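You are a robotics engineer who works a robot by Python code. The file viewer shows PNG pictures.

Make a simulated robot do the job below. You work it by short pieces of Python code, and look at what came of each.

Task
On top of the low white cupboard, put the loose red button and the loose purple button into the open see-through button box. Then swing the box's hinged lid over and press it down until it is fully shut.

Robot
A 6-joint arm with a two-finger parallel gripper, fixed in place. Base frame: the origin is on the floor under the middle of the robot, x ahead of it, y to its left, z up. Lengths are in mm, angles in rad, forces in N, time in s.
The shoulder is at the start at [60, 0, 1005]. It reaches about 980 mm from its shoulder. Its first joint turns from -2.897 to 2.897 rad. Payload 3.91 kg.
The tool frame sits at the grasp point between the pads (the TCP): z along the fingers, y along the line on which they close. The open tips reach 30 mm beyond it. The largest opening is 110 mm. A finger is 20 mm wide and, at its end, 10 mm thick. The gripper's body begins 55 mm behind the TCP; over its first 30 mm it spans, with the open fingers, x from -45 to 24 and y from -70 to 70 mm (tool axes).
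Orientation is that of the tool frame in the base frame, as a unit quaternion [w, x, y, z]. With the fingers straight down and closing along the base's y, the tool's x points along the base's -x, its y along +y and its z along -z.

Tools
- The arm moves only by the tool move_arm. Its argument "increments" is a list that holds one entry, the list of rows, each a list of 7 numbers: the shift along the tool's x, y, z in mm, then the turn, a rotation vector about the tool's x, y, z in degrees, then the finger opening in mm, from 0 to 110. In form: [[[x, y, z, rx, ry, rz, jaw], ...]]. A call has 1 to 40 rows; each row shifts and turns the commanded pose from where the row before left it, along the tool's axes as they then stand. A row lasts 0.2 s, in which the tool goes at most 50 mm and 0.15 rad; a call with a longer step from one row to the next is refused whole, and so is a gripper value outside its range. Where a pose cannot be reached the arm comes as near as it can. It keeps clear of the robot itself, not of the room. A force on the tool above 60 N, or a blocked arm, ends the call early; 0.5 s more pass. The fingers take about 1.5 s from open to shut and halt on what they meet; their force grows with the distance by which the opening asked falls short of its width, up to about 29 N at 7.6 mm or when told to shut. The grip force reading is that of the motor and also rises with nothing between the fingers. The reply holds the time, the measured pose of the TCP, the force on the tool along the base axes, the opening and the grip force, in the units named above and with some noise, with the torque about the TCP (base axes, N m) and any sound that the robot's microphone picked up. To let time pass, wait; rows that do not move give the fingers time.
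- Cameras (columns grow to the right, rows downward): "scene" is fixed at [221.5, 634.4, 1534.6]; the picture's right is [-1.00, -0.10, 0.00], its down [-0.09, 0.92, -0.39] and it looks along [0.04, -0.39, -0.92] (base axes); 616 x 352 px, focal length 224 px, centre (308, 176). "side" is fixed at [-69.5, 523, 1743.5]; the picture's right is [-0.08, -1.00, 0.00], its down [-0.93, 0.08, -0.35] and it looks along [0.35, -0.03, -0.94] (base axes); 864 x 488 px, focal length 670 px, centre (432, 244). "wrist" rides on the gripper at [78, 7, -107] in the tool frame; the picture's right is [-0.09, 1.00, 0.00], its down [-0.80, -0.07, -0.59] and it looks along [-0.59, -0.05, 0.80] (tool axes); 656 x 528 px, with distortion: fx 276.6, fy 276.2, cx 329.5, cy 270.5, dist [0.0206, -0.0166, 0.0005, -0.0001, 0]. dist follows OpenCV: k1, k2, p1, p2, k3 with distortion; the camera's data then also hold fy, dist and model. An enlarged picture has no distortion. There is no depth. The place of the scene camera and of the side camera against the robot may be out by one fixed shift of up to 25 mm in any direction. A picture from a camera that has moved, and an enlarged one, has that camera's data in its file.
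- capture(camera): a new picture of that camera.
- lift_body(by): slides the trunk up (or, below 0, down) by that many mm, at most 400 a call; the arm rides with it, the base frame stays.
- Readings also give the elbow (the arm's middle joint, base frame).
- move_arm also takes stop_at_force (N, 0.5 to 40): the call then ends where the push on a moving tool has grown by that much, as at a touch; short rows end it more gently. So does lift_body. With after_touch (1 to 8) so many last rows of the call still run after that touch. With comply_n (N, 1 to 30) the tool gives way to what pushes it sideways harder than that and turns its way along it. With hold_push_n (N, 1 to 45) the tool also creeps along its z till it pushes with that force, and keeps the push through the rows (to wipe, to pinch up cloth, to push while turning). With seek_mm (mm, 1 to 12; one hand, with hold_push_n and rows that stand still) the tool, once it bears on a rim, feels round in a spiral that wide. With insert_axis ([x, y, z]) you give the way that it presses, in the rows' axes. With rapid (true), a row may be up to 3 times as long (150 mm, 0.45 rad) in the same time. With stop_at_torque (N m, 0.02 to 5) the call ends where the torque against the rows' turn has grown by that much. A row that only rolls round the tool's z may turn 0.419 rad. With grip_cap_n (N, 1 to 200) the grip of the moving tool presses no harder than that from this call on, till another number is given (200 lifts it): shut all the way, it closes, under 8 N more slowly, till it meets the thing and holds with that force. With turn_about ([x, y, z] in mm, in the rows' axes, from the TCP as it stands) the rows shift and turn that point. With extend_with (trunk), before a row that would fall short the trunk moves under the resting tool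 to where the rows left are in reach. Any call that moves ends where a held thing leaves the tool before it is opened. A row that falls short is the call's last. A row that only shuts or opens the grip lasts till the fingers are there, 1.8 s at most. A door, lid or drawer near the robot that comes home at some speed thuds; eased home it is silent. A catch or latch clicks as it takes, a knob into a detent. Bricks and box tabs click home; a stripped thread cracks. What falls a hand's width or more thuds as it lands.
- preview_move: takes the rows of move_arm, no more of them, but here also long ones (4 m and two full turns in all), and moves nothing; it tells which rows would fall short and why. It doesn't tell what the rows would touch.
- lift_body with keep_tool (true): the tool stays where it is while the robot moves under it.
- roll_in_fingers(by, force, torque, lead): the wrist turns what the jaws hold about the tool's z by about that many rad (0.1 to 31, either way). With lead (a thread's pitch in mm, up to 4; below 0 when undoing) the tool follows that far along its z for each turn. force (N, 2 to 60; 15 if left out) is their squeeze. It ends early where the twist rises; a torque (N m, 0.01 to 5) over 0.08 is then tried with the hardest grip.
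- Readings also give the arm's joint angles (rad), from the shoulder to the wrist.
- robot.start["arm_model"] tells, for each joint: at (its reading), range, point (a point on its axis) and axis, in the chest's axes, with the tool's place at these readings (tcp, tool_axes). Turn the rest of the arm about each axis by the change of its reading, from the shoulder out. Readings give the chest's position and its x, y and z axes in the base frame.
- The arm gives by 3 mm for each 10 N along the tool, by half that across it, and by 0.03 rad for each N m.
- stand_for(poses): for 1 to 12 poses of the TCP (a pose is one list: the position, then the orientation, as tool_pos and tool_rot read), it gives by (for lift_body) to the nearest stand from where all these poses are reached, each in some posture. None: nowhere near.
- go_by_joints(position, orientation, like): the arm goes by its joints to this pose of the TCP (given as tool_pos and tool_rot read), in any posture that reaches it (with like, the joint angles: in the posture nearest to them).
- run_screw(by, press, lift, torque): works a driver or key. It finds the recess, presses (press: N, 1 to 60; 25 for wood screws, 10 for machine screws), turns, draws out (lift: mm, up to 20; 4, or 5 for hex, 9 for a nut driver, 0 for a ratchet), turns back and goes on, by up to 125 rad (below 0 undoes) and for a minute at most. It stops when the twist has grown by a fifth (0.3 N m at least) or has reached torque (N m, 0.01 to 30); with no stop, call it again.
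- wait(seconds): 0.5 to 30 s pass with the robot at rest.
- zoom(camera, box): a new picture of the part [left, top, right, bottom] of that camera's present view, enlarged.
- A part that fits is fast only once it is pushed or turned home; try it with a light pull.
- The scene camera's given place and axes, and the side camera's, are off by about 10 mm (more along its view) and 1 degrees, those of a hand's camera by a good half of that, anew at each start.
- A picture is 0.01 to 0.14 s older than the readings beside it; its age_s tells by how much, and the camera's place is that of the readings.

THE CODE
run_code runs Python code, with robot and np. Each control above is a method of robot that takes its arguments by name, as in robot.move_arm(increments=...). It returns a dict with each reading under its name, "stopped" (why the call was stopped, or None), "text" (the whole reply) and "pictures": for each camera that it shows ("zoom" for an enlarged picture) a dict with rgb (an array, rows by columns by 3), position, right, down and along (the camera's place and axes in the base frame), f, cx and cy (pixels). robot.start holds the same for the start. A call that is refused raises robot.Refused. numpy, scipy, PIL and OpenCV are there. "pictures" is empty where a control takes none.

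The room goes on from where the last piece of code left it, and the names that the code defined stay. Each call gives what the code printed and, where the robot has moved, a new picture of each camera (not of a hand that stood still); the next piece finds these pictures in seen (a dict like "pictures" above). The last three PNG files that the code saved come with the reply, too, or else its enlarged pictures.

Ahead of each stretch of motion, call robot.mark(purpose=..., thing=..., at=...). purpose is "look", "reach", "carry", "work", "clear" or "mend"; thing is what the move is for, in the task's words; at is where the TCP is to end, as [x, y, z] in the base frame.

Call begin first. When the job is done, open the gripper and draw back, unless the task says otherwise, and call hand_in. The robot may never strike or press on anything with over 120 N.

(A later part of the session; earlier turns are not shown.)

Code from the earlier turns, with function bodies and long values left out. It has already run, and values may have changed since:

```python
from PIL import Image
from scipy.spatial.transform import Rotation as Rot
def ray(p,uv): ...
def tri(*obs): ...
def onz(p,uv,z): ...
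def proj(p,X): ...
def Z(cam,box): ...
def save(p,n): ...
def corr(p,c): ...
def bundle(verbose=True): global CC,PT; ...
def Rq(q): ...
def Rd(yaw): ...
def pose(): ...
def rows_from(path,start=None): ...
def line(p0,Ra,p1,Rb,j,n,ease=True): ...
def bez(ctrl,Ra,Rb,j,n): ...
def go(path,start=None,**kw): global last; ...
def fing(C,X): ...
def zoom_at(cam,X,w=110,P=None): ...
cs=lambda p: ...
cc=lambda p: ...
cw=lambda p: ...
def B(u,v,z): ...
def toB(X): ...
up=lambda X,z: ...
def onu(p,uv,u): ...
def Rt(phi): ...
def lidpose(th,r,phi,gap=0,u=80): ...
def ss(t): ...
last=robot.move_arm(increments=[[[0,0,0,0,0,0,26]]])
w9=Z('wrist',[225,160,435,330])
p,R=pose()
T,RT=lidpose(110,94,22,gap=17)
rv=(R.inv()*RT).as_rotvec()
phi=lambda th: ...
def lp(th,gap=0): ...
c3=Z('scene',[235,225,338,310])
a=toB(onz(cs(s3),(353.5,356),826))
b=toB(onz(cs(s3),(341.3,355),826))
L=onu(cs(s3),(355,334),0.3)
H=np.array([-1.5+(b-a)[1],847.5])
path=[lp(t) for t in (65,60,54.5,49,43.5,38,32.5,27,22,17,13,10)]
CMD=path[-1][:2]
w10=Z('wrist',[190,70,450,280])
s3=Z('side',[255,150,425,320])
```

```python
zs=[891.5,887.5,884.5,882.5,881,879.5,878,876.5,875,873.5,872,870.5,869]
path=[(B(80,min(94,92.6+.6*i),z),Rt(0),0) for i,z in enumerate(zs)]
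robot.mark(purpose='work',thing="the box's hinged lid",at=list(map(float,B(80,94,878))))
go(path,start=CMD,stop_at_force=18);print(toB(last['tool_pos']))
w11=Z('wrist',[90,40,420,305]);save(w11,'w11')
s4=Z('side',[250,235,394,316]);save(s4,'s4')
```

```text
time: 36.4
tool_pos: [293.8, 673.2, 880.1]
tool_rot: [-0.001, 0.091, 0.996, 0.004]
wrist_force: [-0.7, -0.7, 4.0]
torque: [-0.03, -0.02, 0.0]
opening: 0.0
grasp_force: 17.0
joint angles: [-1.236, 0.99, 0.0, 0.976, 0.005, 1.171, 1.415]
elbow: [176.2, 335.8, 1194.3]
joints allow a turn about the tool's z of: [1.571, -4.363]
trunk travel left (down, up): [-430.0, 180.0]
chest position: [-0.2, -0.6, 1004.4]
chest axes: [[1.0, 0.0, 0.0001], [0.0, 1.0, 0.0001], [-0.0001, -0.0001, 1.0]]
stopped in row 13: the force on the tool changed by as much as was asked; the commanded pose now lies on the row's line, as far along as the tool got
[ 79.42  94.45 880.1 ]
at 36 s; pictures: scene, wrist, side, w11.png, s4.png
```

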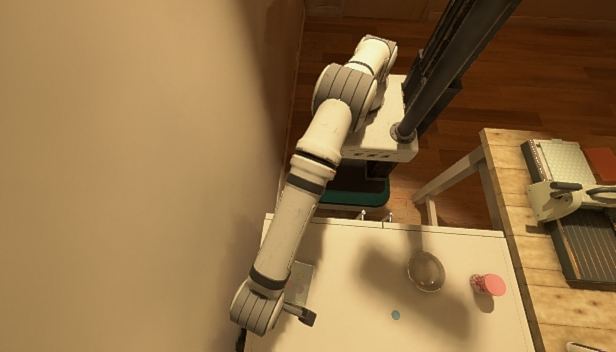

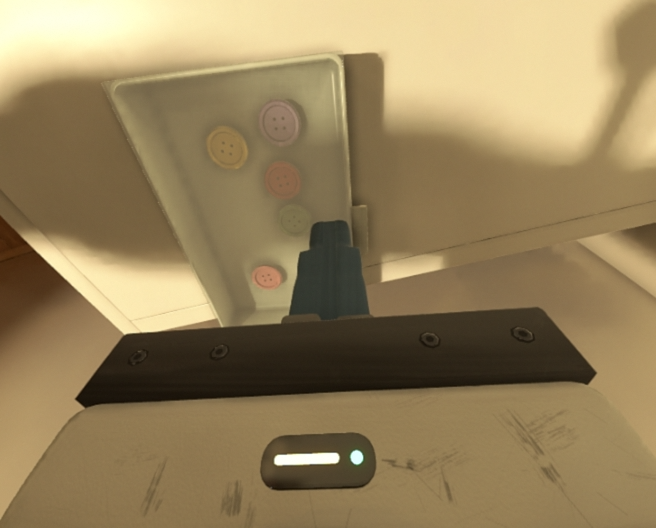

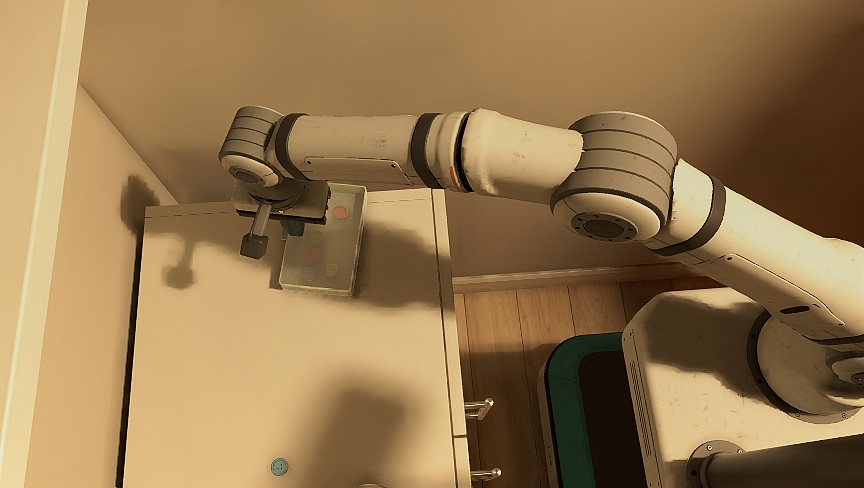

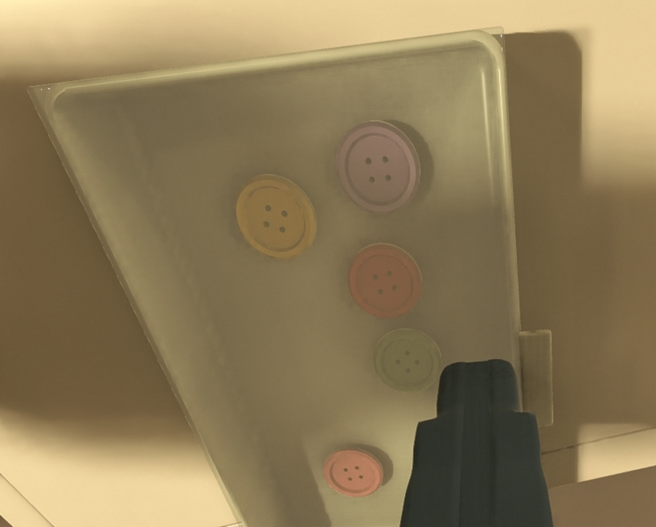

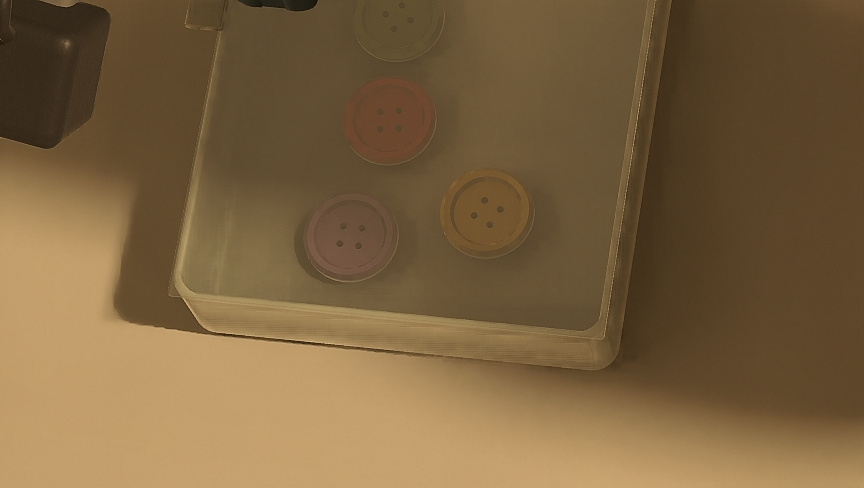

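```python
print({k:v for k,v in last.items() if k not in ('pictures','text')})
wa=Z('wrist',[270,20,380,108]);wb=Z('wrist',[75,45,185,133])
Image.fromarray(np.hstack([wb['rgb'],wa['rgb']])).save('wab.png')
ims=[Z('side',[250,235,394,316]) for _ in range(4)];s5=ims[0]
m=np.mean([i['rgb'] for i in ims],axis=0)
c=m[260:390,150:650];c=np.clip((c-c.min((0,1)))/(c.max((0,1))-c.min((0,1)))*255,0,255).astype(np.uint8)
Image.fromarray(c).resize((1500,390),Image.BICUBIC).save('s5.png')
s6=Z('side',[280,155,424,236]);save(s6,'s6')
```

```text
{'stopped': "stopped in row 13: the force on the tool changed by as much as was asked; the commanded pose now lies on the row's line, as far along as the tool got", 'time': 36.4, 'tool_pos': [293.8, 673.2, 880.1], 'tool_rot': [-0.001, 0.091, 0.996, 0.004], 'wrist_force': [-0.7, -0.7, 4.0], 'torque': [-0.03, -0.02, 0.0], 'opening': 0.0, 'grasp_force': 17.0, 'joint angles': [-1.236, 0.99, 0.0, 0.976, 0.005, 1.171, 1.415], 'elbow': [176.2, 335.8, 1194.3], "joints allow a turn about the tool's z of": [1.571, -4.363], 'trunk travel left (down, up)': [-430.0, 180.0], 'chest position': [-0.2, -0.6, 1004.4], 'chest axes': [[1.0, 0.0, 0.0001], [0.0, 1.0, 0.0001], [-0.0001, -0.0001, 1.0]], 'stopped in row 13': "the force on the tool changed by as much as was asked; the commanded pose now lies on the row's line, as far along as the tool got"}
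at 36 s; pictures: wab.png, s5.png, s6.png
```

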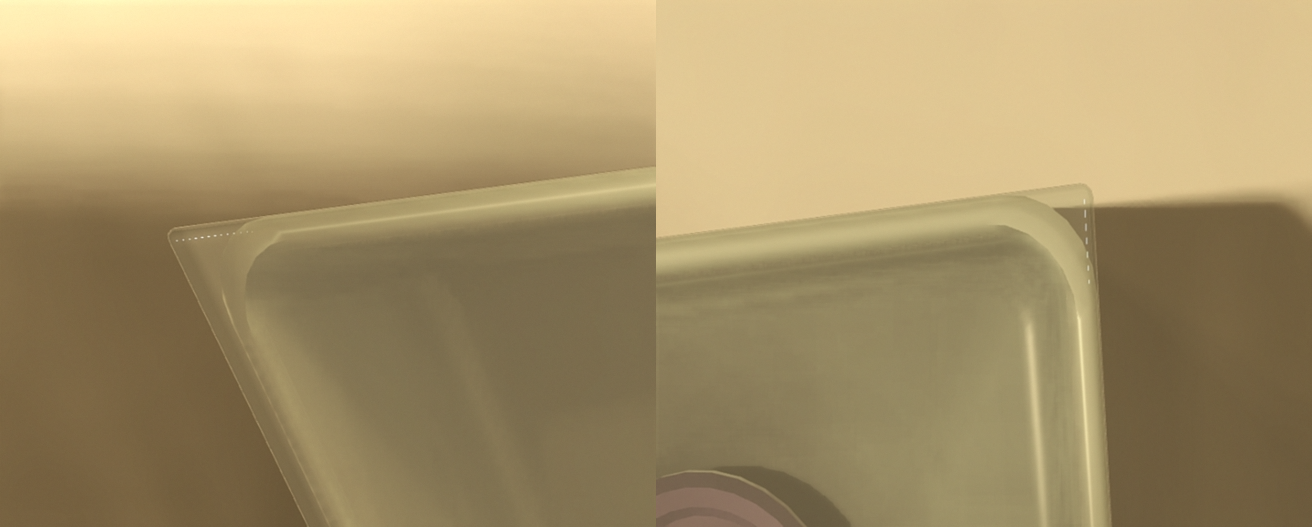

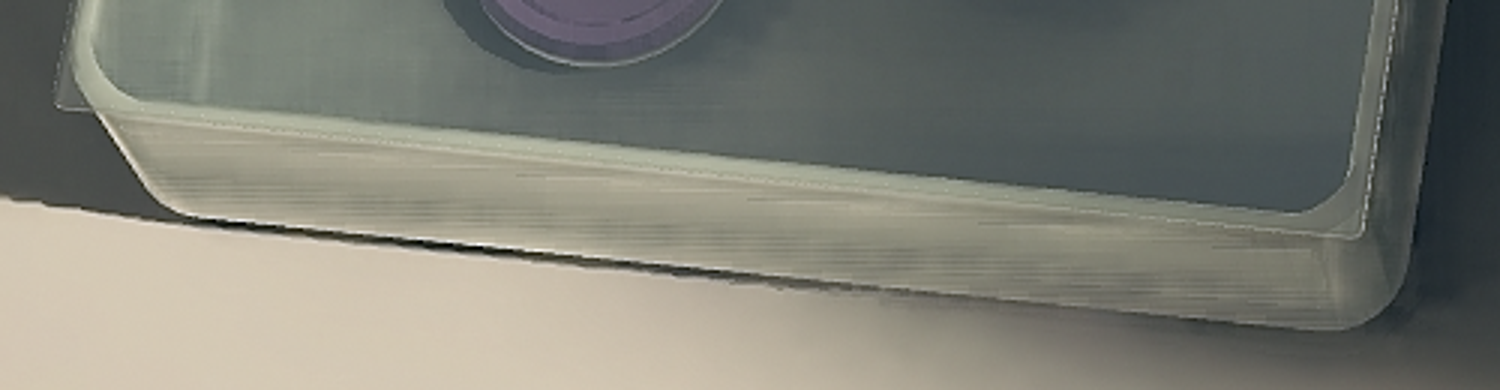

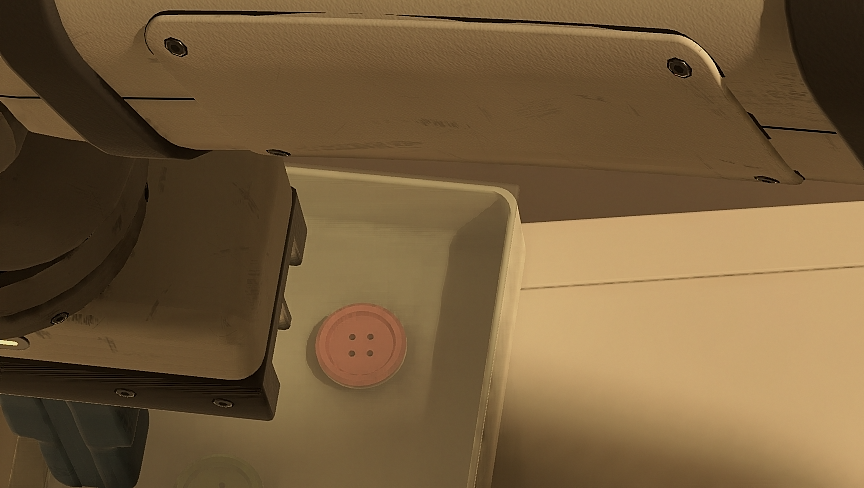

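```python
p,R=pose();T=B(-80,60,975)
path=bez([p,up(p,945),B(30,85,975),T],R,Rd(-10.5),110,12)
path=[(a,b,0 if i<3 else 110) for i,(a,b,c) in enumerate(path)]
robot.mark(purpose='clear',thing="the box's hinged lid",at=list(map(float,T)))
go(path)
wz=zoom_at('wrist',B(10,56,840),150);save(wz,'wz')
c4=Z('scene',[235,240,338,320]);save(c4,'c4')
print({k:proj(cw(wz),B(*k)) for k in [(0,6,850),(0,107,850),(0,6,821),(0,107,821)]})
```

```text
time: 39.1
tool_pos: [132.4, 668.9, 975.5]
tool_rot: [-0.001, 0.091, 0.996, -0.004]
wrist_force: [0.4, -0.1, 0.2]
torque: [-0.03, -0.03, 0.01]
opening: 109.7
grasp_force: 0.0
joint angles: [-1.461, 0.789, 0.0, 1.101, 0.003, 1.257, 1.644]
elbow: [96.0, 308.5, 1261.0]
joints allow a turn about the tool's z of: [1.222, -4.538]
trunk travel left (down, up): [-430.0, 180.0]
chest position: [-0.1, -0.4, 1004.6]
chest axes: [[1.0, 0.0, 0.0], [0.0, 1.0, -0.0001], [0.0, 0.0001, 1.0]]
{(0, 6, 850): array([113.  , 270.69]), (0, 107, 850): array([552.91, 237.39]), (0, 6, 821): array([129.01, 205.3 ]), (0, 107, 821): array([534.65, 173.21])}
at 39 s; pictures: scene, wrist, side, wz.png, c4.png
```

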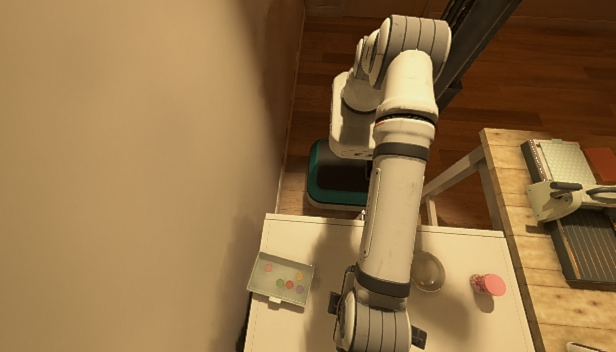

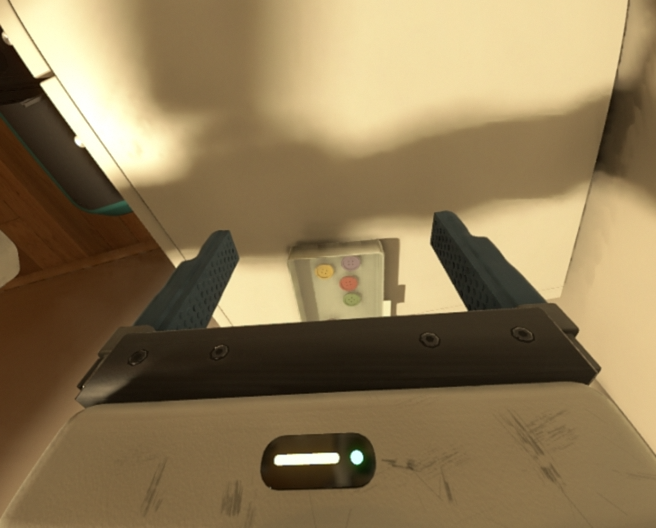

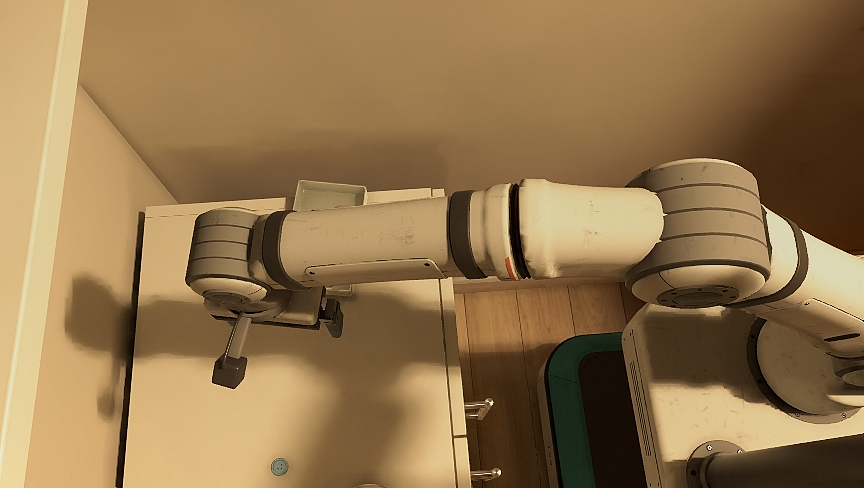

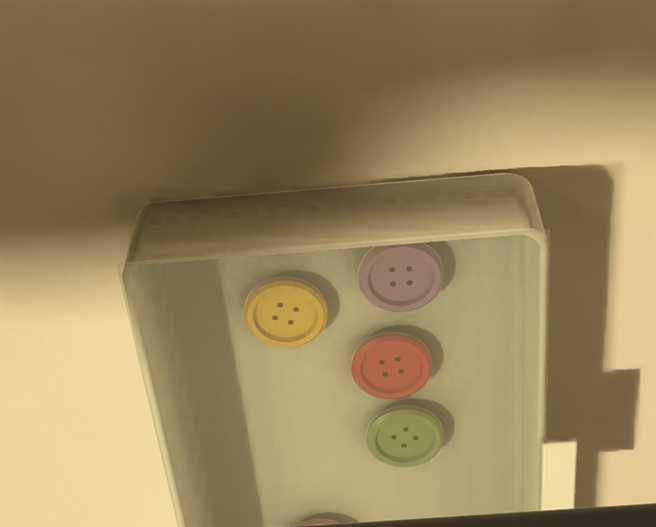

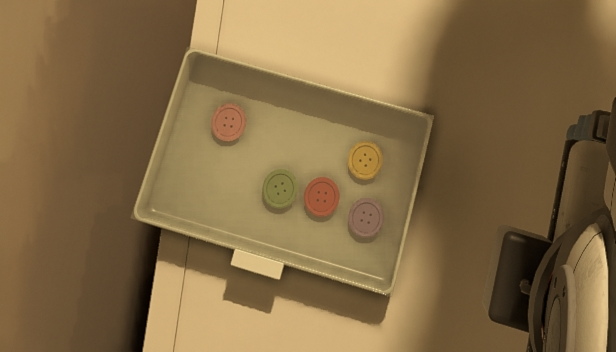

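```python
ims=[Z('wrist',[281,215,391,303]) for _ in range(3)];wq=ims[0]
m=np.mean([i['rgb'] for i in ims],axis=0)
c=m[120:330,20:640];c=np.clip((c-c.min((0,1)))/(c.max((0,1))-c.min((0,1)))*255,0,255).astype(np.uint8)
Image.fromarray(c).resize((1550,525),Image.BICUBIC).save('wq.png')
print('front',toB(tri((cw(wz),(549,231)),(cw(wa),(1093-656,183)))[0]),'hinge',toB(tri((cw(wz),(118,264)),(cw(wb),(165,229)))[0]))
print('front',toB(tri((cw(wz),(549,231)),(cc(c4),(390,295)))[0]),'hinge',toB(tri((cw(wz),(118,264)),(cc(c4),(434,116)))[0]))
```

```text
front [ -0.1  106.19 847.44] hinge [  0.09   6.34 848.07]
front [ -0.36 106.15 847.76] hinge [ -1.05   6.6  848.65]
at 39 s; pictures: wq.png
```

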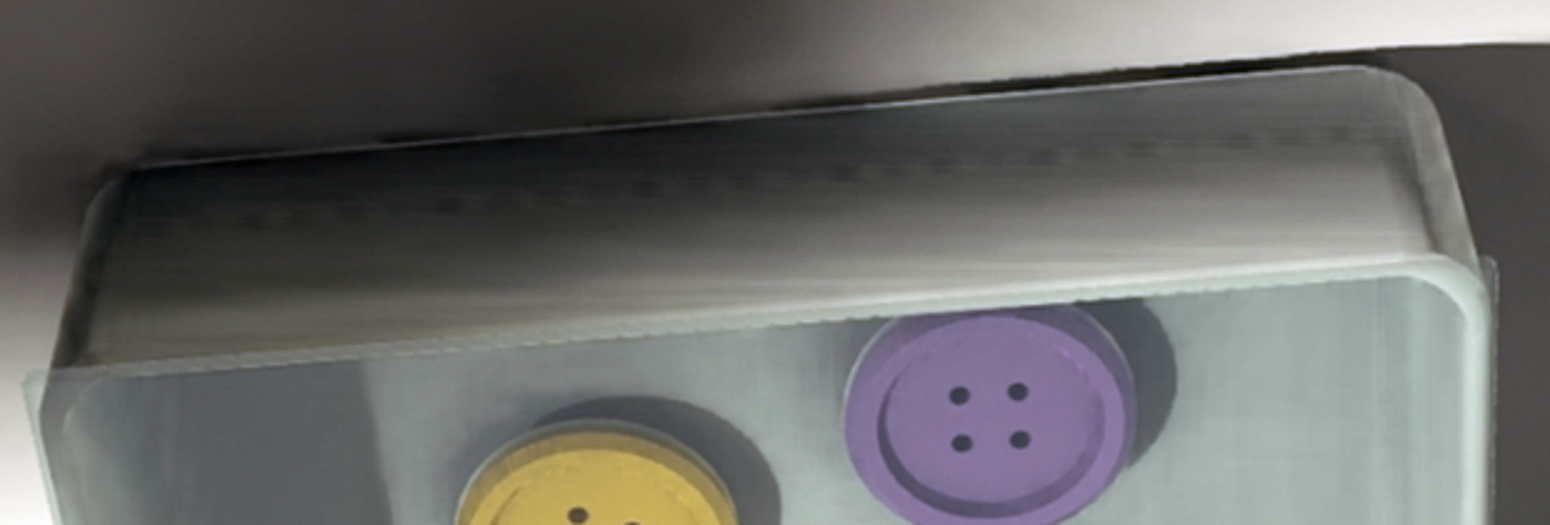

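Request:
hand_in()

```text
Handed in.
```

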